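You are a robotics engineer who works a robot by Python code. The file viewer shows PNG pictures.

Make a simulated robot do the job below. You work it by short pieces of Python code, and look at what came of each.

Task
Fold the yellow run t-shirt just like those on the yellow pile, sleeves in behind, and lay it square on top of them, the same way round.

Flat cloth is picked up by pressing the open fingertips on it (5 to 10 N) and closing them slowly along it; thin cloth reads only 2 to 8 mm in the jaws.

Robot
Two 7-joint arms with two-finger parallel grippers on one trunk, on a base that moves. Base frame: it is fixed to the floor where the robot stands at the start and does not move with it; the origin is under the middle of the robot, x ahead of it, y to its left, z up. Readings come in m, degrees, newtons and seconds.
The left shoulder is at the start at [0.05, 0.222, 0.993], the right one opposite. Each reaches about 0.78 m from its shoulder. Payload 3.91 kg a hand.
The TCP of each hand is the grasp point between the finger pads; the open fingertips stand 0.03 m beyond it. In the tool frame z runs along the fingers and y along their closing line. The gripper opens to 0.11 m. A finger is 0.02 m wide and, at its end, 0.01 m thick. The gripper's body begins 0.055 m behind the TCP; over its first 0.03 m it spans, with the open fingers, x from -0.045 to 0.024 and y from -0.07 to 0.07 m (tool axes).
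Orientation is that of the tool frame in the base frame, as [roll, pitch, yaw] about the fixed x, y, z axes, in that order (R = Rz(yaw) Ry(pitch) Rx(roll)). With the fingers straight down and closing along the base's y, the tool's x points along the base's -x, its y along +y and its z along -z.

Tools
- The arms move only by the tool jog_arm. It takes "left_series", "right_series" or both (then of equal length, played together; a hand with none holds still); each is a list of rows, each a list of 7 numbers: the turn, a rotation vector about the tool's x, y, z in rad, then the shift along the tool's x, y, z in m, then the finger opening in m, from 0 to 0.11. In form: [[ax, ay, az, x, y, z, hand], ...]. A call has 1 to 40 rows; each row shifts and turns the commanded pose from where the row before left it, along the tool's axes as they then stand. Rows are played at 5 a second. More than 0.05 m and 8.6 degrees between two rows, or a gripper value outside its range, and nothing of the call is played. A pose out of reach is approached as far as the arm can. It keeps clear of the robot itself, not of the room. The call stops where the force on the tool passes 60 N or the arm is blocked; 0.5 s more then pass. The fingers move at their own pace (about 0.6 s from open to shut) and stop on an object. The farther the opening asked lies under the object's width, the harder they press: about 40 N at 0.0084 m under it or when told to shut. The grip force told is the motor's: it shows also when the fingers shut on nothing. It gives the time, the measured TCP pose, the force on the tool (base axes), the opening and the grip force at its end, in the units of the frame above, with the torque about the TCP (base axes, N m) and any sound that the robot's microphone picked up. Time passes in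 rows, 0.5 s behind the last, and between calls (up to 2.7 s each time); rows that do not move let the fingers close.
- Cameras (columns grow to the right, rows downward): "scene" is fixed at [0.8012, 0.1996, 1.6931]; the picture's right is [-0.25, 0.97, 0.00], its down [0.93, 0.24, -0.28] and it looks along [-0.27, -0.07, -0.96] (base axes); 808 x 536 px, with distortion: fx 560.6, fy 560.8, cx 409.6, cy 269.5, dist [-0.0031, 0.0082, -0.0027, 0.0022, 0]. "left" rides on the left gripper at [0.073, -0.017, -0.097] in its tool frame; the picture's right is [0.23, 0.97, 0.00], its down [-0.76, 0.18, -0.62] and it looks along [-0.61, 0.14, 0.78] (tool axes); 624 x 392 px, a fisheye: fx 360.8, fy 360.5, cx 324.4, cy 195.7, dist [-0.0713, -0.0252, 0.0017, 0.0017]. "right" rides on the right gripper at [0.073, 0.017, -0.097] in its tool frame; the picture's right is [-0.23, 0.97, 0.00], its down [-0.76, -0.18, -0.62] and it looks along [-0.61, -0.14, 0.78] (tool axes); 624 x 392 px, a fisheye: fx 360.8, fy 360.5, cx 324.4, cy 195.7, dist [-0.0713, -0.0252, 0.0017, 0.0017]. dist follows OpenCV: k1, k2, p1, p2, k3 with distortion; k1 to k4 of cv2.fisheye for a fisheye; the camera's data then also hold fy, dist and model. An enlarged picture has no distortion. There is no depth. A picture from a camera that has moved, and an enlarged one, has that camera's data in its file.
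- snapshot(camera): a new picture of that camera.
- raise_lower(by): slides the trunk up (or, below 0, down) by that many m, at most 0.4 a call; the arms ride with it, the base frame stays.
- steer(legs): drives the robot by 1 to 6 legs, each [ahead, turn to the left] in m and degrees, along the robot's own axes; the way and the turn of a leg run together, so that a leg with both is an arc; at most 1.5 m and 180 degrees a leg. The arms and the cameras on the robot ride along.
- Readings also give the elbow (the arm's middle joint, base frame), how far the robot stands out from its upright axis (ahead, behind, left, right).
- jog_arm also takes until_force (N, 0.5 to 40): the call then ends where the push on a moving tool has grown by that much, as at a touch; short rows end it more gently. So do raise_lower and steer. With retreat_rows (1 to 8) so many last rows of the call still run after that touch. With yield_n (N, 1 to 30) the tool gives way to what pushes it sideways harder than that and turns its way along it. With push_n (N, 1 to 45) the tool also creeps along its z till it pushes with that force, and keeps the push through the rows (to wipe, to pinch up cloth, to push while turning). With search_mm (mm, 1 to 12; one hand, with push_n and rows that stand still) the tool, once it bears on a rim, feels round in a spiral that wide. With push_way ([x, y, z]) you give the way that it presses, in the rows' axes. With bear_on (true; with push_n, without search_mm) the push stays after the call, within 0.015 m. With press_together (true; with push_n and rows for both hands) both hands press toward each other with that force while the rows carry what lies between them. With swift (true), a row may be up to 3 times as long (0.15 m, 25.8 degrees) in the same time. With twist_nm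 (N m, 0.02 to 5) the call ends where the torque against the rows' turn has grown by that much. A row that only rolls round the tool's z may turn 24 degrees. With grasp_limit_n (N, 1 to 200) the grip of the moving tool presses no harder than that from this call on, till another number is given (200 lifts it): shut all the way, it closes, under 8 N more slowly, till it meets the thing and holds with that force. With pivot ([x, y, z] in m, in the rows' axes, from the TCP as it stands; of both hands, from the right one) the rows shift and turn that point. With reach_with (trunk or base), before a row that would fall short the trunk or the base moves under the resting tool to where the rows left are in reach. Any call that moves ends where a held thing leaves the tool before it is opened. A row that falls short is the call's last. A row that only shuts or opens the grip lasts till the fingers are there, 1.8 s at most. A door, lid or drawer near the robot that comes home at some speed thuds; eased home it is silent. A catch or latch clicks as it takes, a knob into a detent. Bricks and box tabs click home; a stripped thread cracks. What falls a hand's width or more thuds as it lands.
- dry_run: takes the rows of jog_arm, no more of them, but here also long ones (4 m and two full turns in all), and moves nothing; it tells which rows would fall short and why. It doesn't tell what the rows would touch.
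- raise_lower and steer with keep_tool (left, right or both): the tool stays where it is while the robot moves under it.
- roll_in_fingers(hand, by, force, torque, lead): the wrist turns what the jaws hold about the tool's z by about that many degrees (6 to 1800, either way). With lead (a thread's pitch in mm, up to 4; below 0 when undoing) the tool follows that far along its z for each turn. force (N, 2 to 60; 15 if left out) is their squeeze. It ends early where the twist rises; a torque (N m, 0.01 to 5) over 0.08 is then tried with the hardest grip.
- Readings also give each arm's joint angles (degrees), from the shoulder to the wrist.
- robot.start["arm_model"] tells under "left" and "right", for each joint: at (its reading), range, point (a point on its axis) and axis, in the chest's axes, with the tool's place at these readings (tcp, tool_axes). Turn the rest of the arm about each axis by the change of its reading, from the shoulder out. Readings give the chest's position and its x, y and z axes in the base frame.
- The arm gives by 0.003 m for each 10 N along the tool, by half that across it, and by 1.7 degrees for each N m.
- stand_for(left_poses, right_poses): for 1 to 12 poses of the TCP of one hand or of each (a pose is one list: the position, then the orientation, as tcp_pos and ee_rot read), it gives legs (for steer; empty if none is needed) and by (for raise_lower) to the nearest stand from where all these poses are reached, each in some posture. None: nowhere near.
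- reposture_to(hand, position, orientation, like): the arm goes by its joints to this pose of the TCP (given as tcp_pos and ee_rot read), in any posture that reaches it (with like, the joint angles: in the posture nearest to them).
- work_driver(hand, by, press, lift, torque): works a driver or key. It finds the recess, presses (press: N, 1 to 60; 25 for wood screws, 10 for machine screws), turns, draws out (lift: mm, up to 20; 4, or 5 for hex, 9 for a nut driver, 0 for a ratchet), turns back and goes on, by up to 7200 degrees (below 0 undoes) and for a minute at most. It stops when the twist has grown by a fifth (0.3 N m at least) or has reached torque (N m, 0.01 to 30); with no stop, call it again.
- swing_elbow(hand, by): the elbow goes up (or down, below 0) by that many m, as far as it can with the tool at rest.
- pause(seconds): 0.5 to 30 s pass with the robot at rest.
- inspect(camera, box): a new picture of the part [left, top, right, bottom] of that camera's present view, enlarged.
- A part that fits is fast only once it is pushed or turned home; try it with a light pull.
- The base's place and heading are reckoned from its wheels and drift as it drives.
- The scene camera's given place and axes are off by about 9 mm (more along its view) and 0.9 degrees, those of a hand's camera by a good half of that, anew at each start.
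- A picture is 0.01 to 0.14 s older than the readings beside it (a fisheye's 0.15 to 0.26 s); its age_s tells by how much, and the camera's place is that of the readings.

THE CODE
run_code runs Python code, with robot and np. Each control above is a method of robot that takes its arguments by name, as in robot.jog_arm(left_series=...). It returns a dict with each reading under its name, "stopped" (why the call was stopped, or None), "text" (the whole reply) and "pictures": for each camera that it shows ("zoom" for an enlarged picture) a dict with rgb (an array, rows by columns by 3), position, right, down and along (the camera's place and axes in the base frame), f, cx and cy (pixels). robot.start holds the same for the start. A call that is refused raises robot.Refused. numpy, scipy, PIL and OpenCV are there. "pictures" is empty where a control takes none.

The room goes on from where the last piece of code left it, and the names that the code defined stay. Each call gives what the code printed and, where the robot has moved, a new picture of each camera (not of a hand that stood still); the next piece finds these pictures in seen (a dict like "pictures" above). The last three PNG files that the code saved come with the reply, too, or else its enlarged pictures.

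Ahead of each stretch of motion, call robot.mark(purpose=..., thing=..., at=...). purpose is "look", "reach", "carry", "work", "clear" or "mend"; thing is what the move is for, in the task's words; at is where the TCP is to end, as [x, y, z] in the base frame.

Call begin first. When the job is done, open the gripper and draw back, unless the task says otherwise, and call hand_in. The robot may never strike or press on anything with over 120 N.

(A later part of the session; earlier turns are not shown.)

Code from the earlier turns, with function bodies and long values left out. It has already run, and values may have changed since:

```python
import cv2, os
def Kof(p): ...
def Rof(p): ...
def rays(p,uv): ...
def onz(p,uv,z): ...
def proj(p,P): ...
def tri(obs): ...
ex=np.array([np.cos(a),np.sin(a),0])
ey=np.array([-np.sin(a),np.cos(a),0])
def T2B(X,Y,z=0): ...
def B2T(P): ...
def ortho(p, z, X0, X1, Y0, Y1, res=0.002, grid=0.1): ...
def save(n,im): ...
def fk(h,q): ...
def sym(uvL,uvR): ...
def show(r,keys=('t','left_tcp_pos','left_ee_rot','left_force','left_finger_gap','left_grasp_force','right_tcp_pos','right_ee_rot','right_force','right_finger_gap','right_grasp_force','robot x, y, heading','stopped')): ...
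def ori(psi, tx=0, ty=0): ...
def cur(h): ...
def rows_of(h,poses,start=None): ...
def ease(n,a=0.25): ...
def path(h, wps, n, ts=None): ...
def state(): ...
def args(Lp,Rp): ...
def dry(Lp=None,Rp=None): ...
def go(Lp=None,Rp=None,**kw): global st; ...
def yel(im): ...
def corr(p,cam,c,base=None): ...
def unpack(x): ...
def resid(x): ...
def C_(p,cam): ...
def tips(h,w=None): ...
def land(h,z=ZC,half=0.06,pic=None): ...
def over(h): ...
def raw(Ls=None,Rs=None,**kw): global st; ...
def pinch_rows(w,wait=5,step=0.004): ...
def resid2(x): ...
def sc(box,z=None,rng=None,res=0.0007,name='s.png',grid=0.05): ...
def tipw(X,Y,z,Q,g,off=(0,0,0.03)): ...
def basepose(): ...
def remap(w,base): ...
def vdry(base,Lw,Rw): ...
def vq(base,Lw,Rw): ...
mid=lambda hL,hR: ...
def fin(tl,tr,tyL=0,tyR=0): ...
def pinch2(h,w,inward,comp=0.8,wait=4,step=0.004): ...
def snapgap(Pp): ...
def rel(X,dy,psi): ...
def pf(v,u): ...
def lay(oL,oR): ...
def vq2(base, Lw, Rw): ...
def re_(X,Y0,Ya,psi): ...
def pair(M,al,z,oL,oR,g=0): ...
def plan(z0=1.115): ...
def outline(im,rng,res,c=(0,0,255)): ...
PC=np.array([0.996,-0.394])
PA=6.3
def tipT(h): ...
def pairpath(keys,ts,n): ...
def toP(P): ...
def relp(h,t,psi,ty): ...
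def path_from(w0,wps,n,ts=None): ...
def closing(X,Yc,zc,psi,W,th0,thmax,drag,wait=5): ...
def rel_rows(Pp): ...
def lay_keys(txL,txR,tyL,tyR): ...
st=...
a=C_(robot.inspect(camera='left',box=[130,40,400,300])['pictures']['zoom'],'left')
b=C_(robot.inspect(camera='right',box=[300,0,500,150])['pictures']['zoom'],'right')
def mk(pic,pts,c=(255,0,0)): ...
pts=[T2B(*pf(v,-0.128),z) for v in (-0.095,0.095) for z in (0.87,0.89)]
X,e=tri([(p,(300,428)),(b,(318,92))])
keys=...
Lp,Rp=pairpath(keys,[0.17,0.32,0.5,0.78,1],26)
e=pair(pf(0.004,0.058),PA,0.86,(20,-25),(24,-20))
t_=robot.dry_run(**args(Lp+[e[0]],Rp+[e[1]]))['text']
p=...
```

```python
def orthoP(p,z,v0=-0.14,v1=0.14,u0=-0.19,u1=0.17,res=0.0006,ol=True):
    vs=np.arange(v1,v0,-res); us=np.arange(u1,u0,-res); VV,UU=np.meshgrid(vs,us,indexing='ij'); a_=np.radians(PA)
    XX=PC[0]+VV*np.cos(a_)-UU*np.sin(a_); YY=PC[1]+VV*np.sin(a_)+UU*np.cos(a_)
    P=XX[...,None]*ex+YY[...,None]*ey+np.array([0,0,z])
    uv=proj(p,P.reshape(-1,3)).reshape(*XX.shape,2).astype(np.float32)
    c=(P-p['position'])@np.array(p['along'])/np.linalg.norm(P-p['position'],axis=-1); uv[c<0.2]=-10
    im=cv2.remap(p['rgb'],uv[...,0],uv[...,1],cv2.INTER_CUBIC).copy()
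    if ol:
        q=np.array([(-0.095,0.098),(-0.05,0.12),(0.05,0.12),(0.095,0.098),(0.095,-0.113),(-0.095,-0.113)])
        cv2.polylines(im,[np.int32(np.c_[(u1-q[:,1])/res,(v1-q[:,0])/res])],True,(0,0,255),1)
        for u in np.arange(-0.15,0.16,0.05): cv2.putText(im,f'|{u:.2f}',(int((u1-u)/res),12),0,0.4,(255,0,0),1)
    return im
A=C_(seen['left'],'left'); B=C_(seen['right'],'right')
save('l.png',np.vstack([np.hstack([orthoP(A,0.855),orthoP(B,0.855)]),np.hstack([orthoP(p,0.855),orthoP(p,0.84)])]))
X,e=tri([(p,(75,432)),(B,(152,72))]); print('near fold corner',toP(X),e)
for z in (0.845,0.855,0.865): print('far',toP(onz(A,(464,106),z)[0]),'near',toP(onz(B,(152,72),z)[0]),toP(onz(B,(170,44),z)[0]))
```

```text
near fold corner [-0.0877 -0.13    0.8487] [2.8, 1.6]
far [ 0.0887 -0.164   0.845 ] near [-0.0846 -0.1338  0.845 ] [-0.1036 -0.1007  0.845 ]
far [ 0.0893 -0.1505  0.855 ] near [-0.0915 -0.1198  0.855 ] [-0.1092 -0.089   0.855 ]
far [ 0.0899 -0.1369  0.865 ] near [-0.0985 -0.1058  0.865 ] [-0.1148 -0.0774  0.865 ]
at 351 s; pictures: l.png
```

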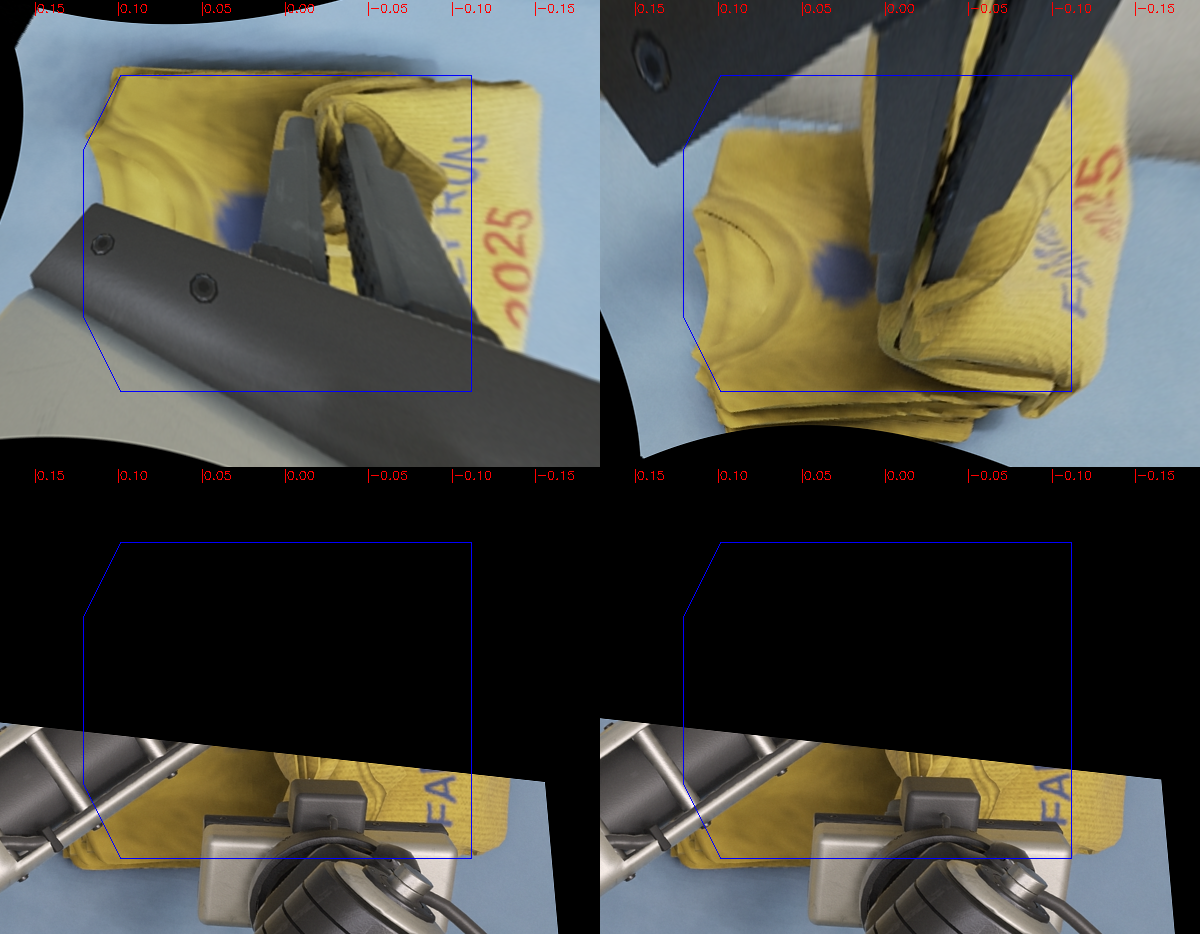

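```python
keys=[(pf(0.002,0.04),PA,0.879,(20,-25),(23,-19)),(pf(0.003,0.059),PA,0.866,(20,-25),(24,-20))]
Lp,Rp=pairpath(keys,[0.63,1],10)
robot.mark(purpose='carry',thing='folded yellow run t-shirt onto the yellow pile',at=Lp[-1][0].tolist())
go(Lp,Rp)
p=sc([20,420,280,536]); save('c.png',p['rgb'])
A=C_(robot.snapshot(camera='left')['pictures']['left'],'left'); B=C_(robot.snapshot(camera='right')['pictures']['right'],'right')
save('l.png',np.vstack([np.hstack([orthoP(A,0.858),orthoP(B,0.858)]),np.hstack([orthoP(p,0.858)[200:],orthoP(p,0.84)[200:]])]))
```

```text
left T [ 1.0545 -0.3147  0.8923] z [ 0.33 -0.42 -0.84] psi 10.4 F [-0.8 -1.9  1.2] gap 0.0081 grip 39.9 q [80.7, 34.9, -81.4, 66.3, 86.2, -57.8, -130.6] elbow [ 0.77 -0.05  1.06]
right T [ 0.9076 -0.3328  0.8917] z [ 0.41 -0.33 -0.85] psi -168.9 F [-0.4 -0.5 -2.4] gap 0.0056 grip 39.8 q [92.1, -21.4, -102.8, 54.7, 68.5, -87.2, 58.5] elbow [ 0.68 -0.51  1.1 ]
t 353.8 chest [ 0.3891 -0.3424  1.0946] head -13.3 stopped None
["left joints allow a turn about the tool's z of: [40.0, -300.0]", "right joints allow a turn about the tool's z of: [120.0, -230.0]"]
at 354 s; pictures: scene, right, left, c.png, l.png
```

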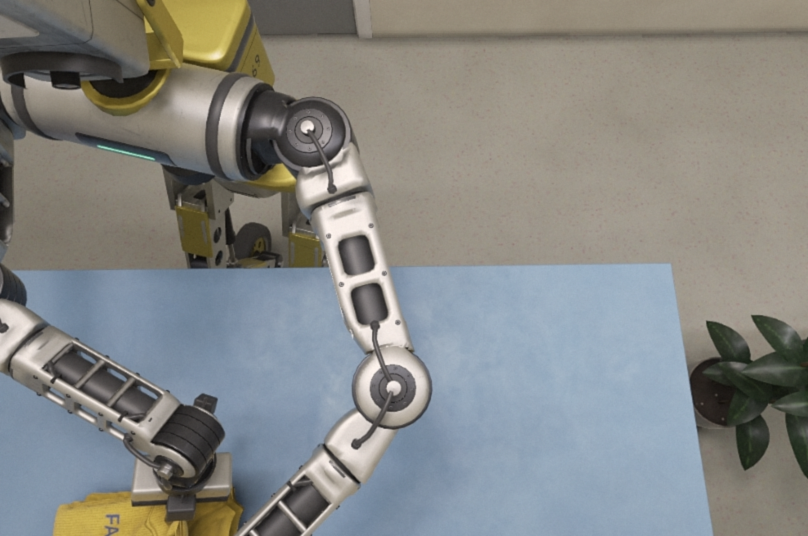

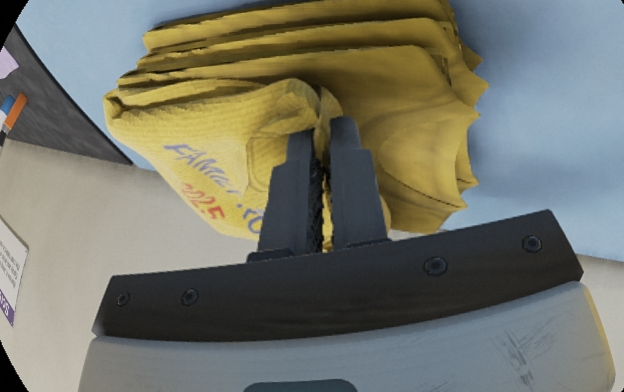

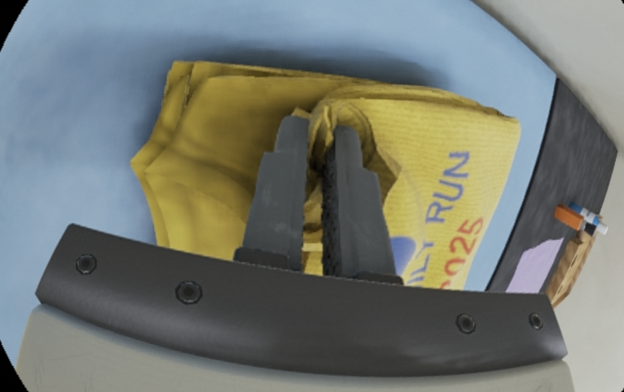

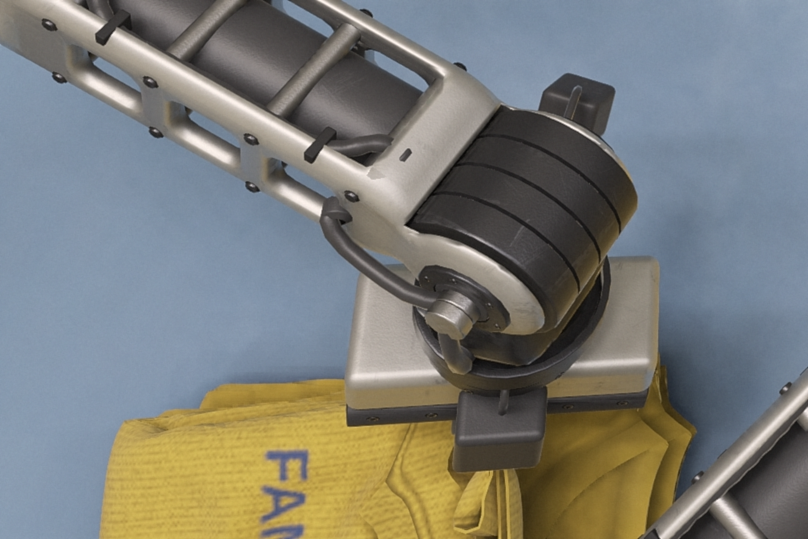

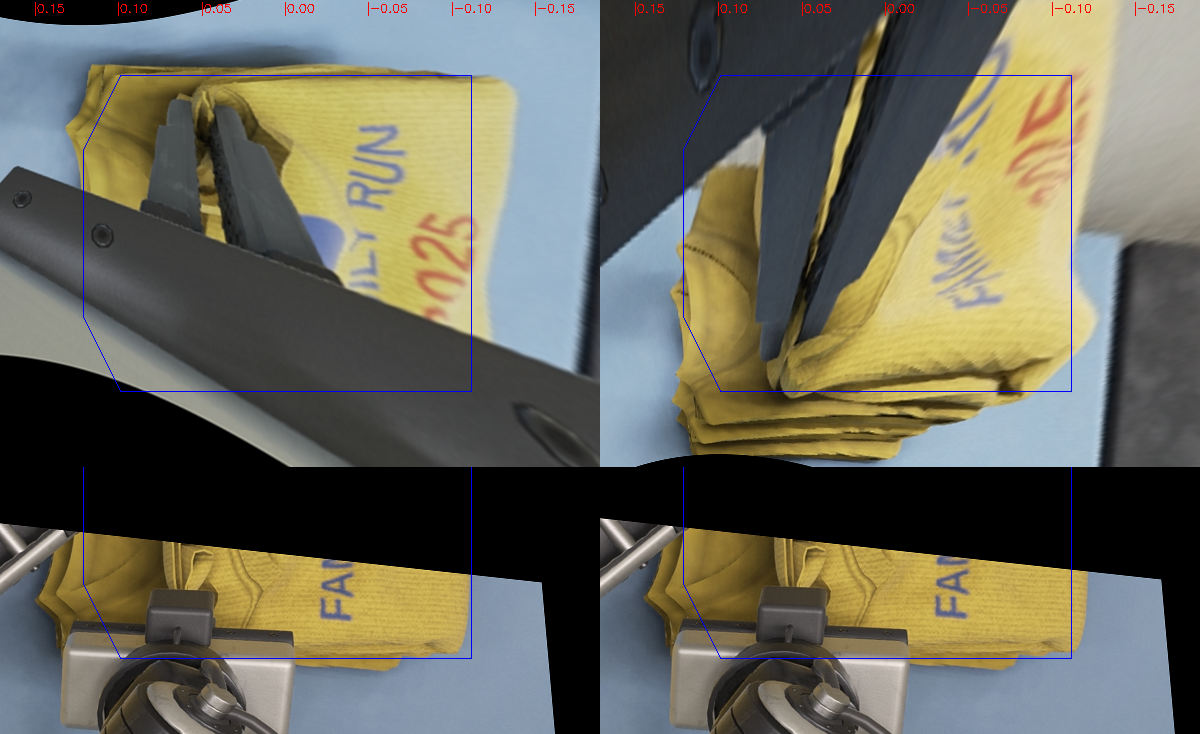

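```python
a=C_(robot.inspect(camera='left',box=[300,40,560,300])['pictures']['zoom'],'left'); b=C_(robot.inspect(camera='right',box=[80,20,360,280])['pictures']['zoom'],'right')
save('a.png',np.hstack([a['rgb'],b['rgb']]))
save('l.png',np.vstack([np.hstack([orthoP(a,z,u1=0.07,u0=-0.16,res=0.0006,v0=-0.11,v1=0.11) for z in (0.858,0.866,0.874)]),np.hstack([orthoP(b,z,u1=0.07,u0=-0.16,res=0.0006,v0=-0.11,v1=0.11) for z in (0.858,0.866,0.874)])]))
```

```text
at 354 s; pictures: a.png, l.png
```

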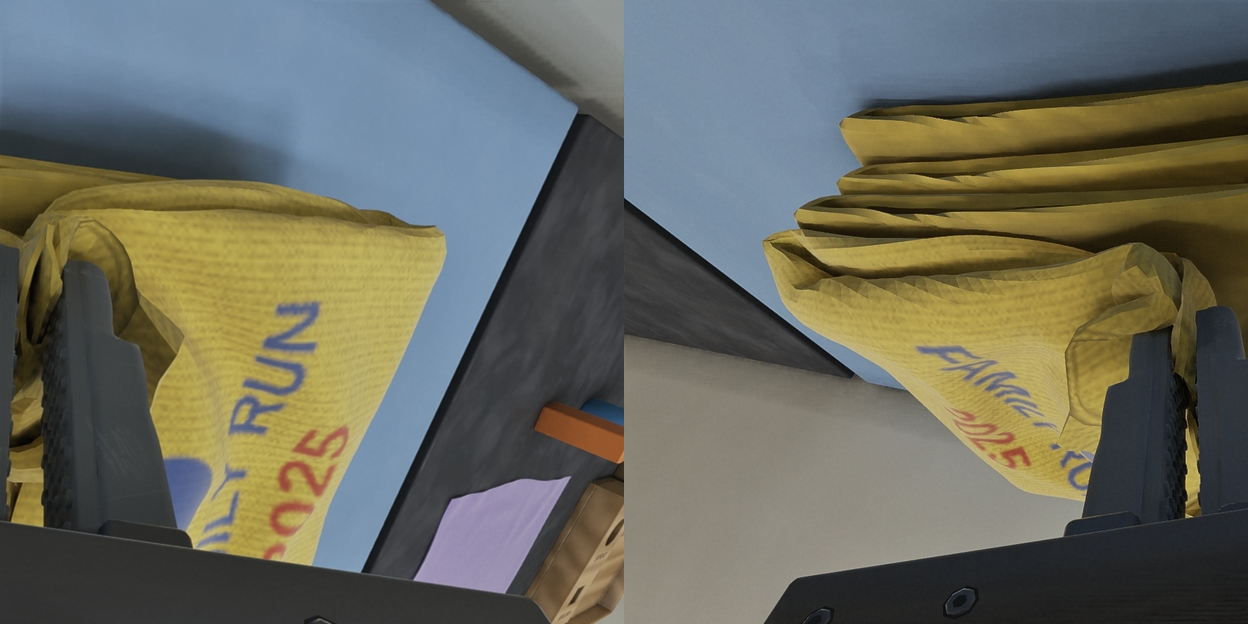

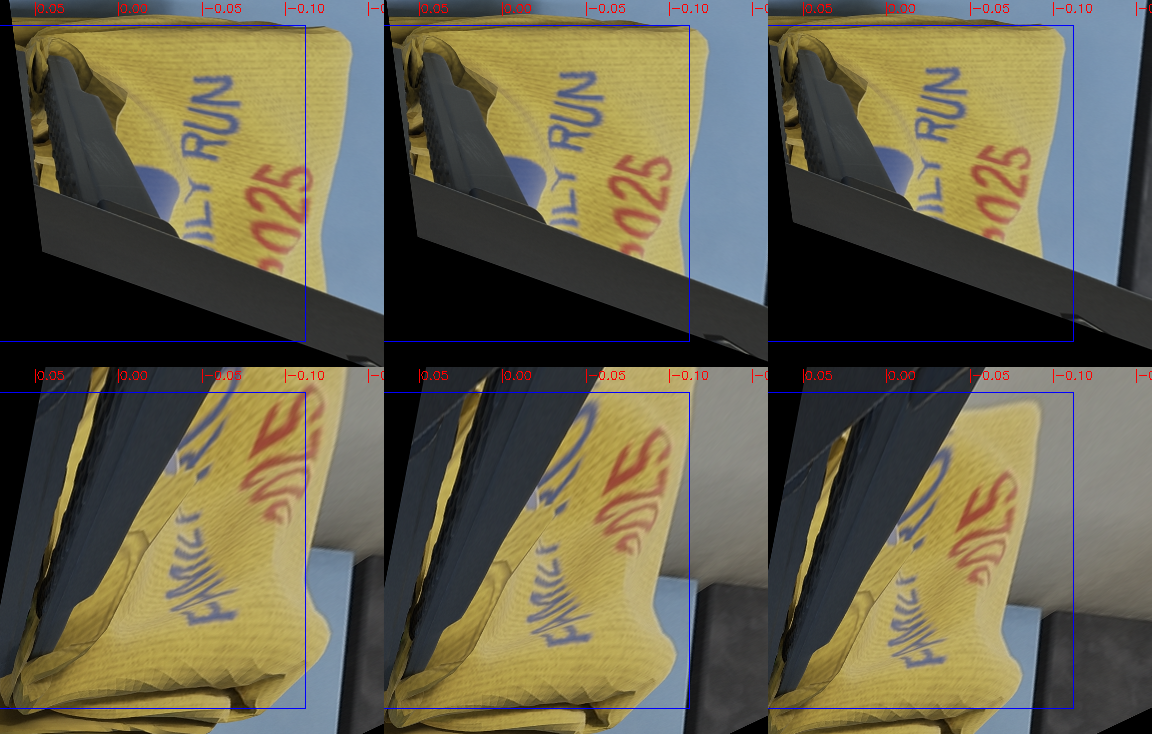

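```python
def Fw(h,v,u,z,tx,ty,g):
    # pose with the inner tip corner of the -Y finger at pile coordinates (v,u,z)
    Q=ori(PA+(0 if h=='left' else 180),tx,ty); s_=1 if h=='left' else -1
    return tipw(*pf(v,u),z,Q,g,off=(0,s_*g/2,0.03))
def Fnow(h):
    P,Q=cur(h); s_=1 if h=='left' else -1
    return toP(P+Q.apply([0,s_*st[h+'_finger_gap']/2,0.03]))
fl,fr=Fnow('left'),Fnow('right'); print(fl,fr)
def seq(h,f,txs,tys):
    du=[0,0.001,0.003,0.006,0.010,0.015,0.020,0.026,0.032,0.037,0.040]
    gs=[0.014,0.02,0.024,0.028,0.032,0.036,0.04,0.04,0.04,0.04,0.04]
    fr_=[0,0.08,0.2,0.35,0.5,0.65,0.78,0.88,0.95,1,1]
    return [Fw(h,f[0],f[1]+d,f[2]+(0.863-f[2])*k,txs[0]+(txs[1]-txs[0])*k,tys[0]+(tys[1]-tys[0])*k,g) for d,g,k in zip(du,gs,fr_)]
Lp=seq('left',fl,(20,12),(-25,2)); Rp=seq('right',fr,(24,14),(-20,4))
L2=[Fw('left',fl[0],0.135,0.856,12,4,0.04),Fw('left',fl[0],0.14,0.92,12,4,0.04)]; R2=[Fw('right',fr[0],0.135,0.856,14,14,0.04),Fw('right',fr[0],0.13,0.92,14,14,0.04)]
dry(Lp,Rp); print(robot.dry_run(**args(Lp+L2,Rp+R2))['text'])
```

```text
[0.0752 0.0552 0.8688] [-0.0704  0.0567  0.8672]
left_series 11 max step 0.0053 4.2
right_series 11 max step 0.0055 3.9
every row is in reach
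every row is in reach
at 354 s; pictures: scene
```

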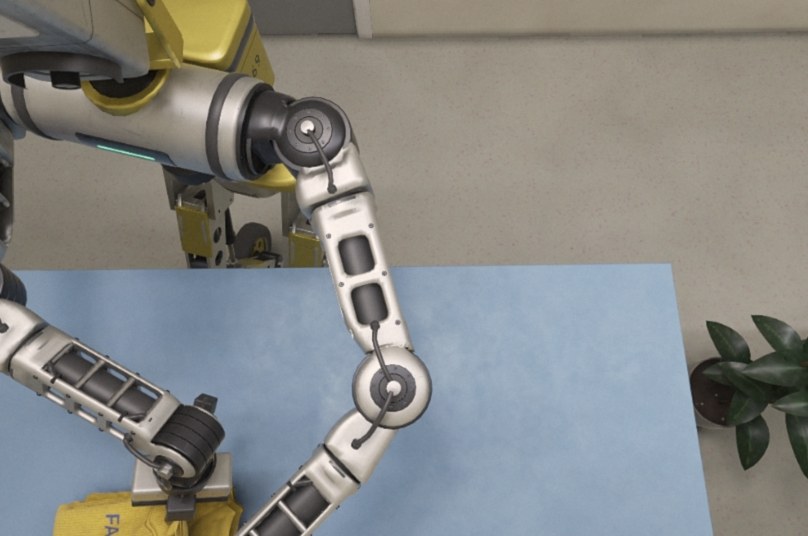

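```python
robot.mark(purpose='clear',thing='shoulders of the folded yellow run t-shirt',at=Lp[-1][0].tolist())
go(Lp,Rp)
p=sc([20,420,280,536]); save('c.png',p['rgb'])
A=C_(robot.snapshot(camera='left')['pictures']['left'],'left'); B=C_(robot.snapshot(camera='right')['pictures']['right'],'right')
save('l.png',np.vstack([np.hstack([orthoP(A,0.862),orthoP(B,0.858)]),np.hstack([orthoP(p,0.866)[200:],orthoP(p,0.84)[200:]])]))
```

```text
left T [ 1.0524 -0.2725  0.8921] z [ 0.21  0.04 -0.98] psi 6.4 F [1.3 0.8 0.5] gap 0.0403 grip 0.1 q [89.5, 24.3, -92.8, 52.7, 81.9, -79.9, -130.6] elbow [ 0.79 -0.1   1.09]
right T [ 0.906  -0.2873  0.8928] z [ 0.24  0.07 -0.97] psi -174.2 F [ 1.1  0.2 -1.3] gap 0.0396 grip 0.0 q [87.8, -18.4, -90.6, 50.3, 79.2, -77.8, 50.2] elbow [ 0.68 -0.52  1.08]
t 357.0 chest [ 0.3891 -0.3422  1.0945] head -13.3 stopped None
["left joints allow a turn about the tool's z of: [40.0, -300.0]", "right joints allow a turn about the tool's z of: [120.0, -220.0]"]
at 358 s; pictures: scene, right, left, c.png, l.png
```

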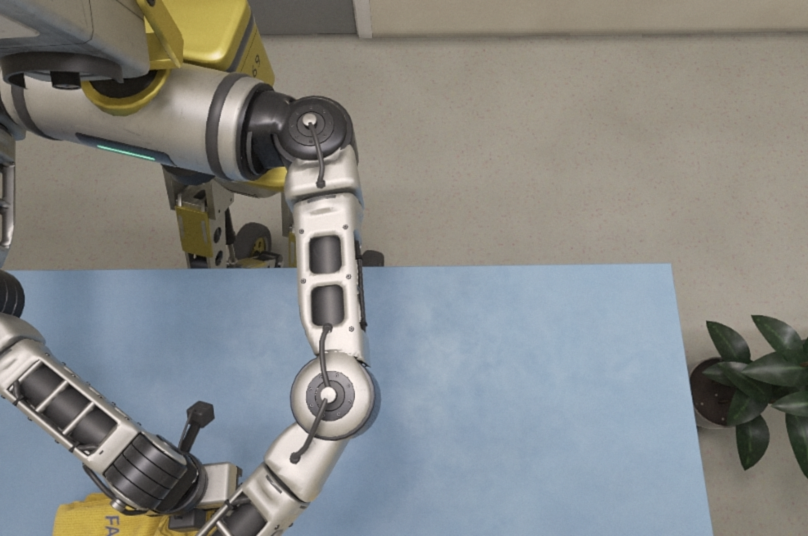

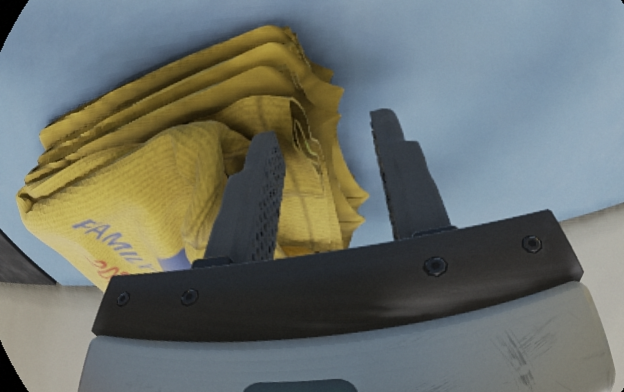

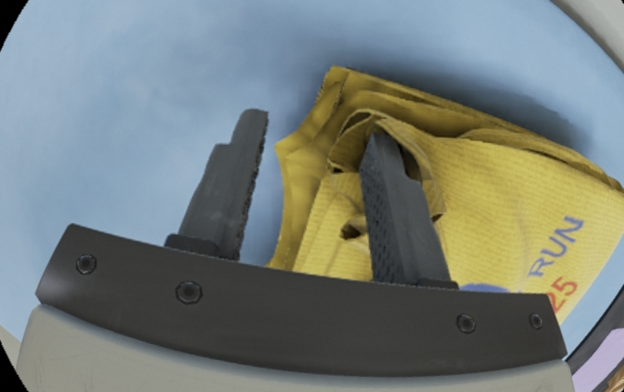

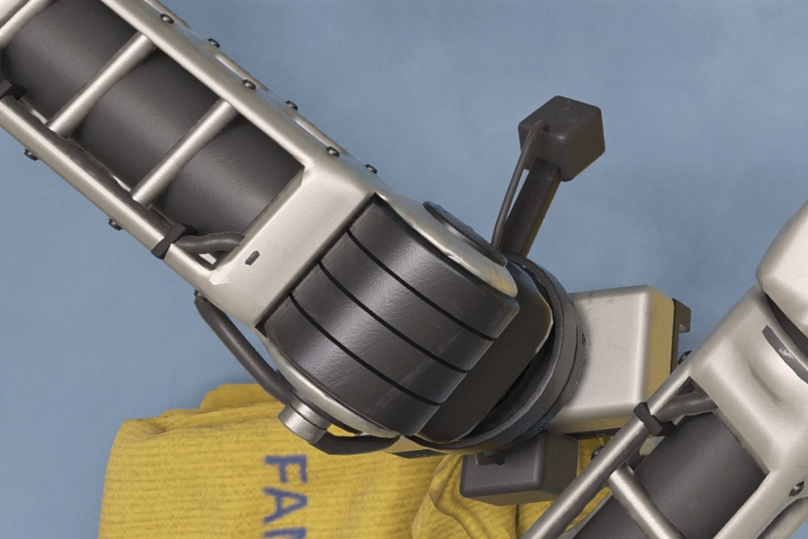

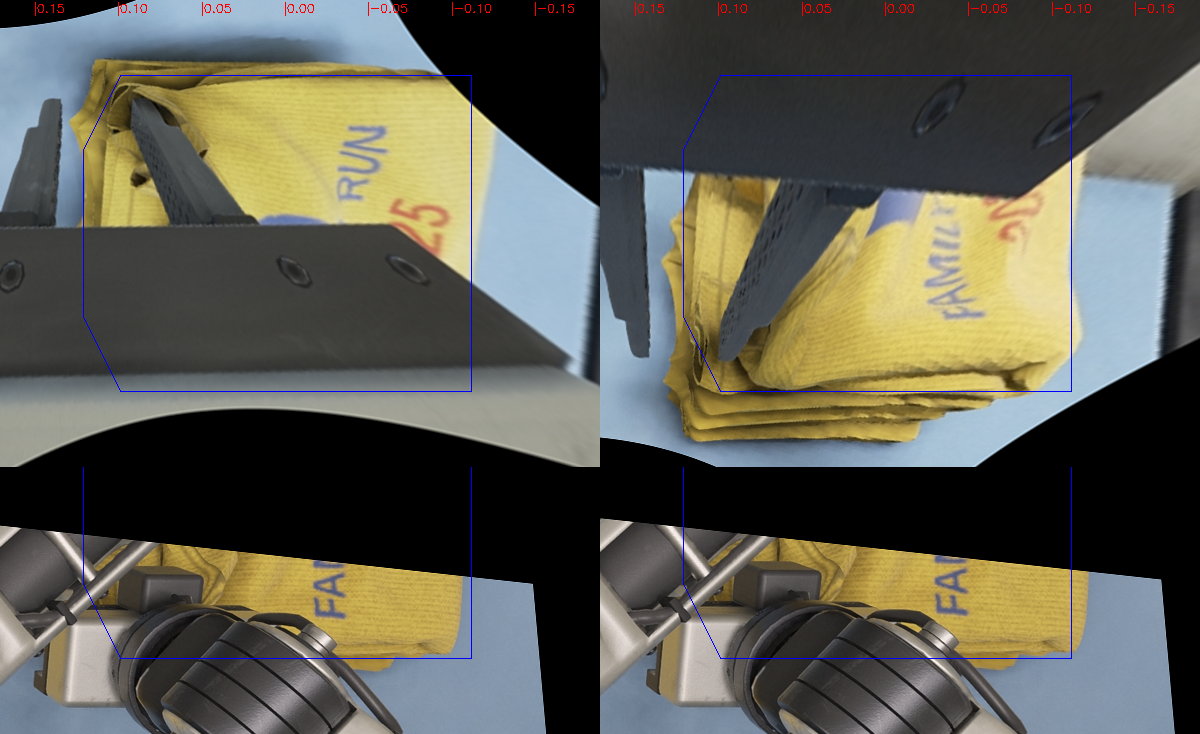

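```python
def Pw(v,u,z,psi,tx,ty,g): return tipw(*pf(v,u),z,ori(PA+psi,tx,ty),g)
Lp=path('left',[Pw(0.075,0.118,0.90,3,11,1,0.045),Pw(0.06,0.11,0.935,35,8,-3,0.075),Pw(0.015,0.05,0.935,80,2,-10,0.105),Pw(0,0.015,0.92,90,0,-13,0.11)],21,[0.17,0.42,0.8,1])
Rp=path('right',[Pw(-0.071,0.112,0.90,183,14,5,0.04),Pw(-0.06,0.03,0.94,212,16,9,0.025),Pw(-0.012,-0.075,0.935,260,19,14,0.0),Pw(0,-0.085,0.905,270,20,15,0.0)],21,[0.17,0.42,0.8,1])
Rp=snapgap(Rp)
dry(Lp,Rp)
pin=Pw(0,-0.085,0.855,270,20,15,0.0)
S=[Pw(0,-0.005,0.862,90,0,-13,0.11),Pw(0,0.06,0.858,90,0,-4,0.11),Pw(0,0.135,0.853,90,0,8,0.11)]
print(robot.dry_run(**args(Lp+[Lp[-1]]+S,Rp+[pin]*4))['text'])
```

```text
left_series 21 max step 0.0123 7.3
right_series 21 max step 0.0252 7.0
every row is in reach
every row is in reach
at 358 s; pictures: scene
```

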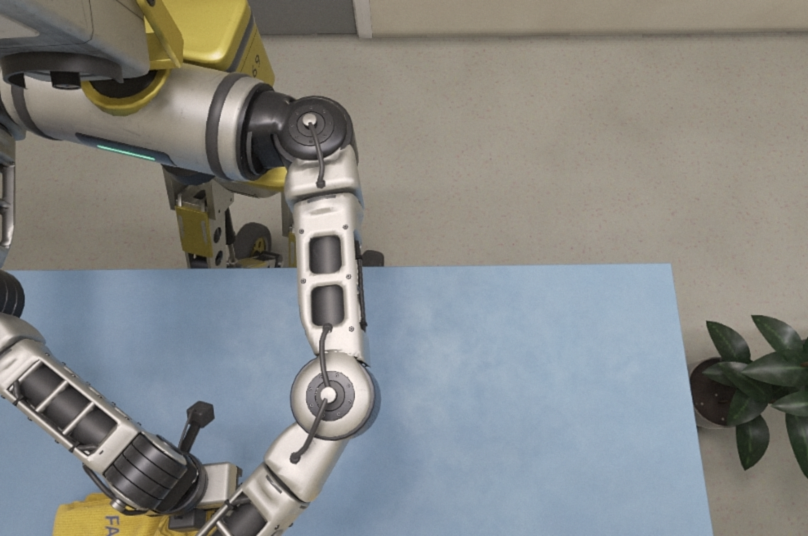

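```python
robot.mark(purpose='reach',thing='turned-back collar of the yellow run t-shirt',at=Lp[-1][0].tolist())
go(Lp,Rp)
A=C_(robot.snapshot(camera='left')['pictures']['left'],'left'); B=C_(robot.snapshot(camera='right')['pictures']['right'],'right')
save('l.png',np.hstack([orthoP(A,0.865),orthoP(B,0.865)]))
a=C_(robot.inspect(camera='left',box=[130,0,510,260])['pictures']['zoom'],'left'); save('a.png',a['rgb'])
```

```text
left T [ 0.9935 -0.372   0.9482] z [-0.   -0.22 -0.97] psi 96.0 F [0.5 0.9 0.8] gap 0.1084 grip 0.0 q [91.2, 19.1, -83.1, 53.8, 95.2, -86.9, -35.6] elbow [ 0.79 -0.13  1.1 ]
right T [ 0.9962 -0.4866  0.9318] z [ 0.34  0.26 -0.9 ] psi -81.3 F [0.2 0.8 2.6] gap 0.0 grip 31.2 q [87.9, 7.2, -82.6, 50.0, 87.8, -69.2, -68.0] elbow [ 0.67 -0.66  1.08]
t 362.6 chest [ 0.3891 -0.3424  1.0935] head -13.3 stopped None
["left joints allow a turn about the tool's z of: [130.0, -210.0]", "right joints allow a turn about the tool's z of: [240.0, -100.0]"]
at 363 s; pictures: scene, right, left, l.png, a.png
```

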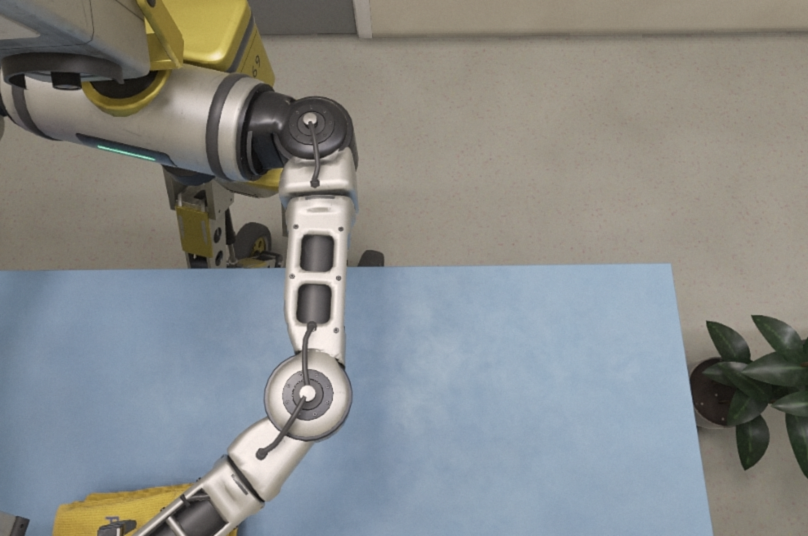

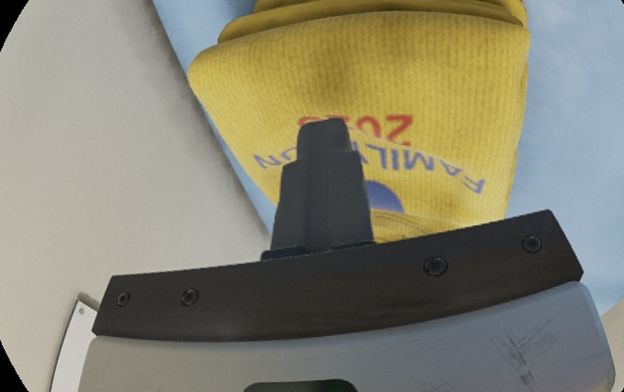

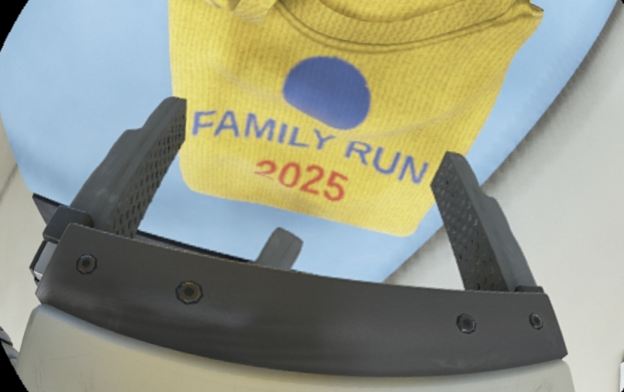

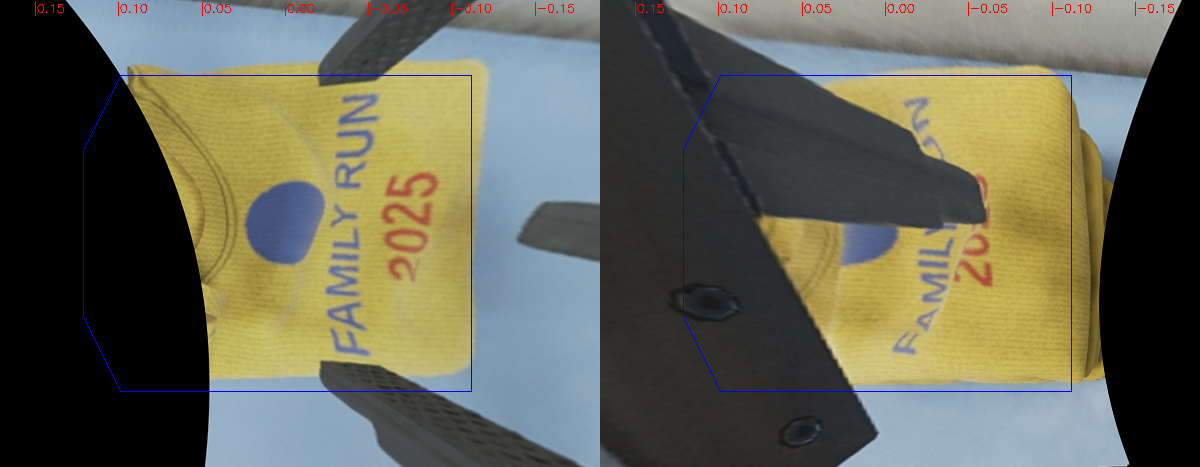

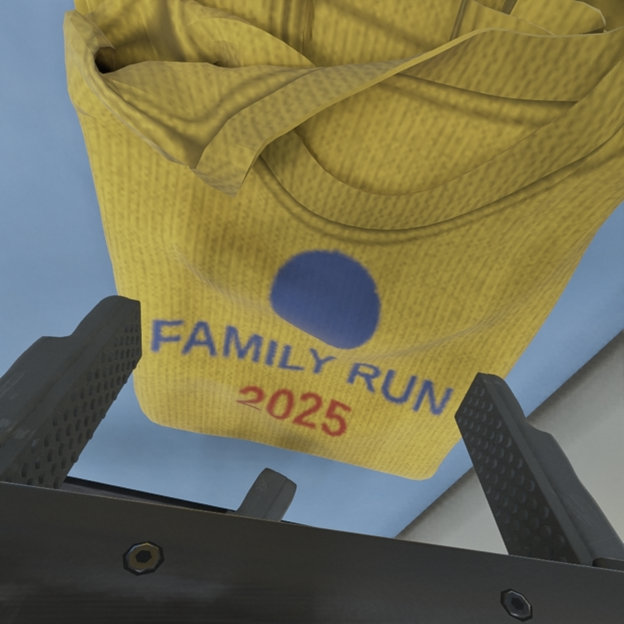

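```python
a=C_(robot.inspect(camera='left',box=[100,0,560,60])['pictures']['zoom'],'left'); save('a.png',a['rgb'])
save('l.png',np.hstack([orthoP(a,0.865),orthoP(a,0.855)]))
p=sc([100,440,260,536]); save('c.png',p['rgb'])
```

```text
at 363 s; pictures: a.png, l.png, c.png
```

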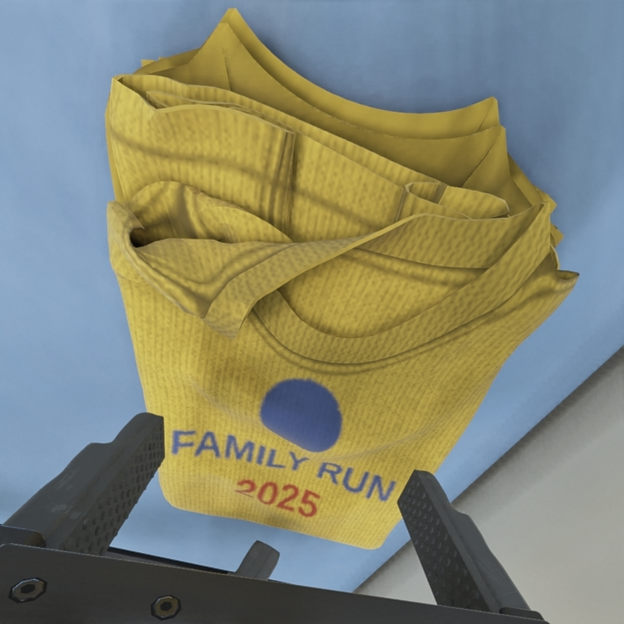

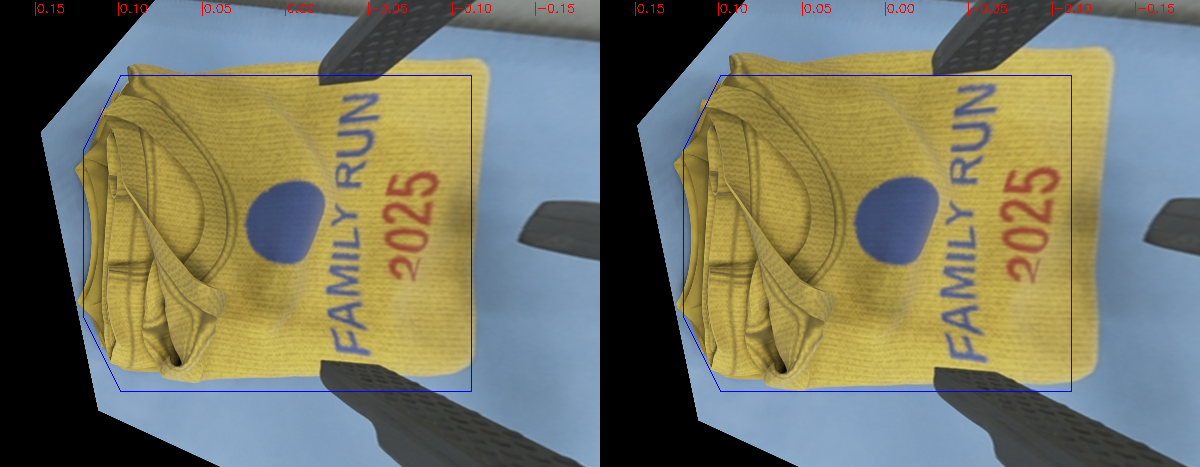

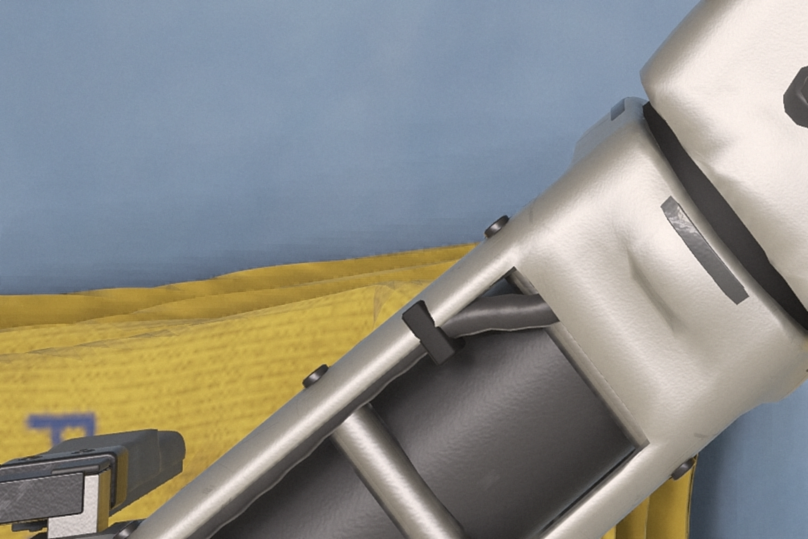

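```python
robot.mark(purpose='work',thing='fold end of the yellow run t-shirt (hold it down)',at=Pw(-0.012,-0.08,0.858,270,20,15,0.0)[0].tolist())
go(path('left',[Pw(0.002,0.008,0.888,90,0,-13,0.11)],6),path('right',[Pw(-0.012,-0.08,0.868,270,20,15,0.0)],6))
pw=cur('right')[1].inv().apply([0,0,-1.])
raw(None,[[0,0,0,0,0,0,0.0]]*8,push_n=5,bear_on=True,push_way=pw.tolist());
print(toP(T2B(*tipT('right'))),[toP(t).round(4) for t in tips('right')])
```

```text
left T [ 0.9974 -0.3795  0.9167] z [ 0.   -0.22 -0.97] psi 96.5 F [-0.7  0.6  1.4] gap 0.1084 grip 0.1 q [88.1, 17.3, -83.4, 51.4, 93.5, -84.0, -36.4] elbow [ 0.79 -0.14  1.09]
right T [ 0.9824 -0.4824  0.8953] z [ 0.34  0.25 -0.91] psi -81.3 F [-0.5  0.4  1.5] gap 0.0 grip 31.0 q [84.2, 9.8, -84.2, 56.6, 84.4, -66.0, -63.8] elbow [ 0.66 -0.67  1.07]
t 364.3 chest [ 0.3891 -0.3424  1.0935] head -13.3 stopped None
["left joints allow a turn about the tool's z of: [130.0, -210.0]", "right joints allow a turn about the tool's z of: [240.0, -100.0]"]
left T [ 0.9975 -0.3792  0.9171] z [ 0.   -0.22 -0.97] psi 96.5 F [-0.6  0.6  1.4] gap 0.1084 grip 0.0 q [88.1, 17.3, -83.4, 51.5, 93.5, -84.0, -36.4] elbow [ 0.79 -0.14  1.09]
right T [ 0.9825 -0.4825  0.8878] z [ 0.34  0.25 -0.91] psi -81.3 F [0.5 0.9 1.5] gap 0.0 grip 31.2 q [83.5, 9.8, -84.3, 56.4, 84.0, -65.3, -64.0] elbow [ 0.66 -0.67  1.06]
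t 366.3 chest [ 0.3891 -0.3423  1.0935] head -13.3 stopped None
[]
[-0.0122 -0.0801  0.8606] [array([[-0.0119, -0.0879,  0.8589],
       [-0.0126, -0.0723,  0.8623],
       [-0.0219, -0.0719,  0.8587],
       [-0.0212, -0.0875,  0.8553]]), array([[-0.0119, -0.0879,  0.8589],
       [-0.0126, -0.0723,  0.8623],
       [-0.0033, -0.0727,  0.866 ],
       [-0.0026, -0.0883,  0.8625]])]
at 367 s; pictures: scene, right, left
```

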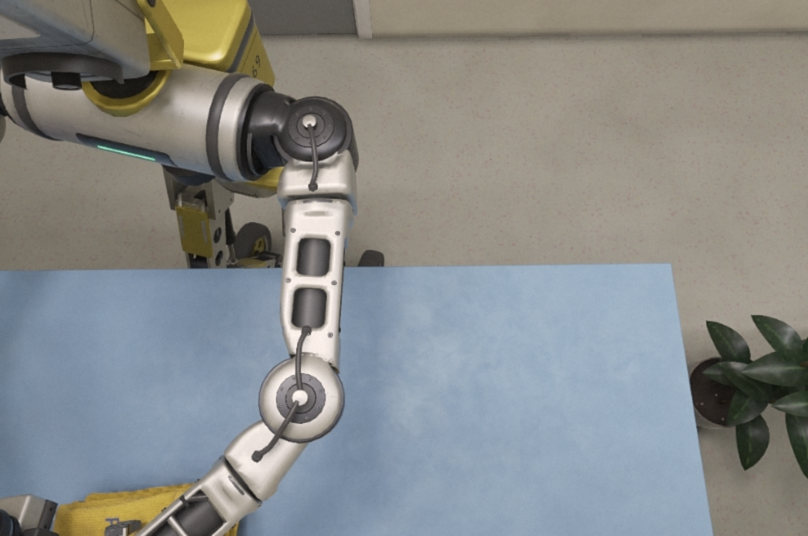

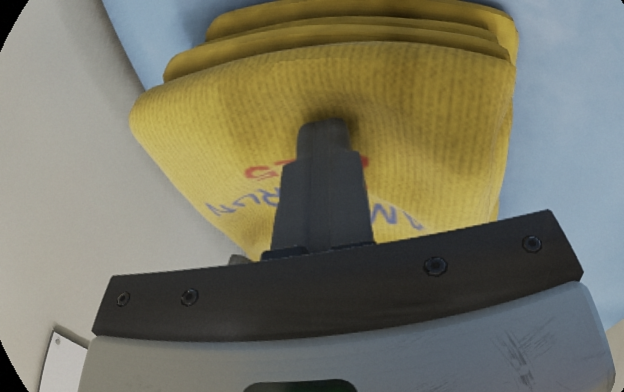

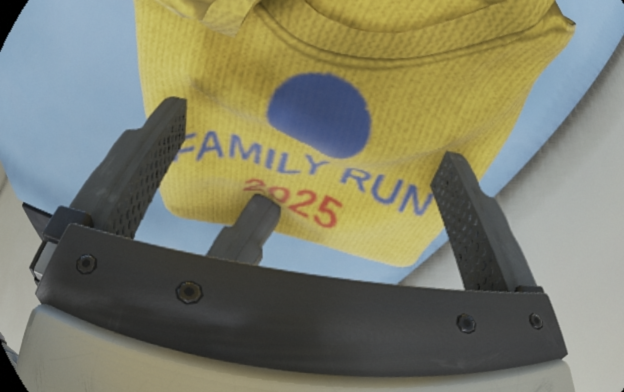

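```python
raw(None,[[0,0,0,0,0,0,0.0]]*8,push_n=7,bear_on=True,push_way=pw.tolist());
print(toP(T2B(*tipT('right'))),min(toP(t)[:,2].min() for t in tips('right')))
```

```text
left T [ 0.9967 -0.3792  0.9177] z [ 0.   -0.22 -0.97] psi 96.5 F [-0.6  0.3  1.2] gap 0.1084 grip 0.1 q [88.1, 17.4, -83.4, 51.7, 93.5, -84.0, -36.2] elbow [ 0.79 -0.14  1.09]
right T [ 0.9826 -0.4822  0.8819] z [ 0.34  0.25 -0.9 ] psi -81.3 F [-0.7  0.4  7. ] gap 0.0 grip 31.4 q [82.7, 9.7, -84.4, 56.2, 83.5, -64.6, -64.1] elbow [ 0.67 -0.67  1.06]
t 368.4 chest [ 0.3885 -0.3423  1.0935] head -13.3 stopped None
[]
[-0.012  -0.0798  0.8548] 0.8493601944345512
at 368 s; pictures: scene, right
```

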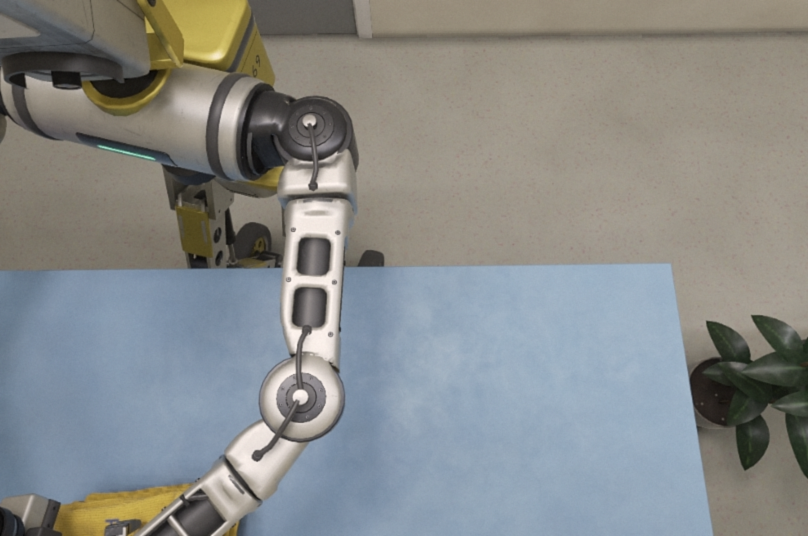

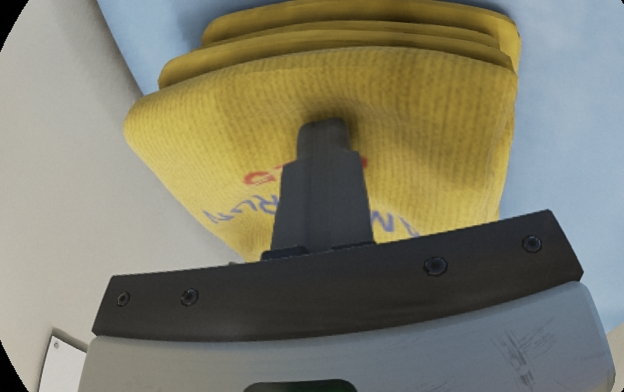

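```python
S=[Pw(0.002,0.006,0.8595,90,0,-13,0.11),Pw(0.002,0.06,0.858,90,0,-5,0.11),Pw(0.002,0.128,0.8555,90,0,6,0.11),Pw(0.002,0.135,0.905,90,0,4,0.11)]
Lp=path('left',S,24,[0.14,0.46,0.84,1])
t_=robot.dry_run(**args(Lp,None))['text']; print(t_)
if 'every row' in t_:
    robot.mark(purpose='work',thing='turned-back shoulder of the yellow run t-shirt (smooth it out)',at=Lp[-1][0].tolist())
    go(Lp,None)
    a=C_(robot.inspect(camera='left',box=[100,0,560,260])['pictures']['zoom'],'left'); save('a.png',a['rgb'])
    save('l.png',np.hstack([orthoP(a,0.865),orthoP(a,0.855)]))
```

```text
every row is in reach
left T [ 0.9829 -0.2617  0.9352] z [ 0.    0.07 -1.  ] psi 96.6 F [-0.4  0.4  1.3] gap 0.1084 grip 0.0 q [93.4, 30.4, -90.1, 66.0, 89.3, -95.8, -34.4] elbow [ 0.78 -0.07  1.11]
right T [ 0.9826 -0.4821  0.8819] z [ 0.34  0.25 -0.9 ] psi -81.3 F [-0.5  0.4  6.5] gap 0.0 grip 30.8 q [82.6, 9.7, -84.4, 56.1, 83.4, -64.5, -64.2] elbow [ 0.67 -0.67  1.06]
t 373.7 chest [ 0.3887 -0.3422  1.0946] head -13.3 stopped None
["left joints allow a turn about the tool's z of: [130.0, -200.0]"]
at 374 s; pictures: scene, left, a.png, l.png
```

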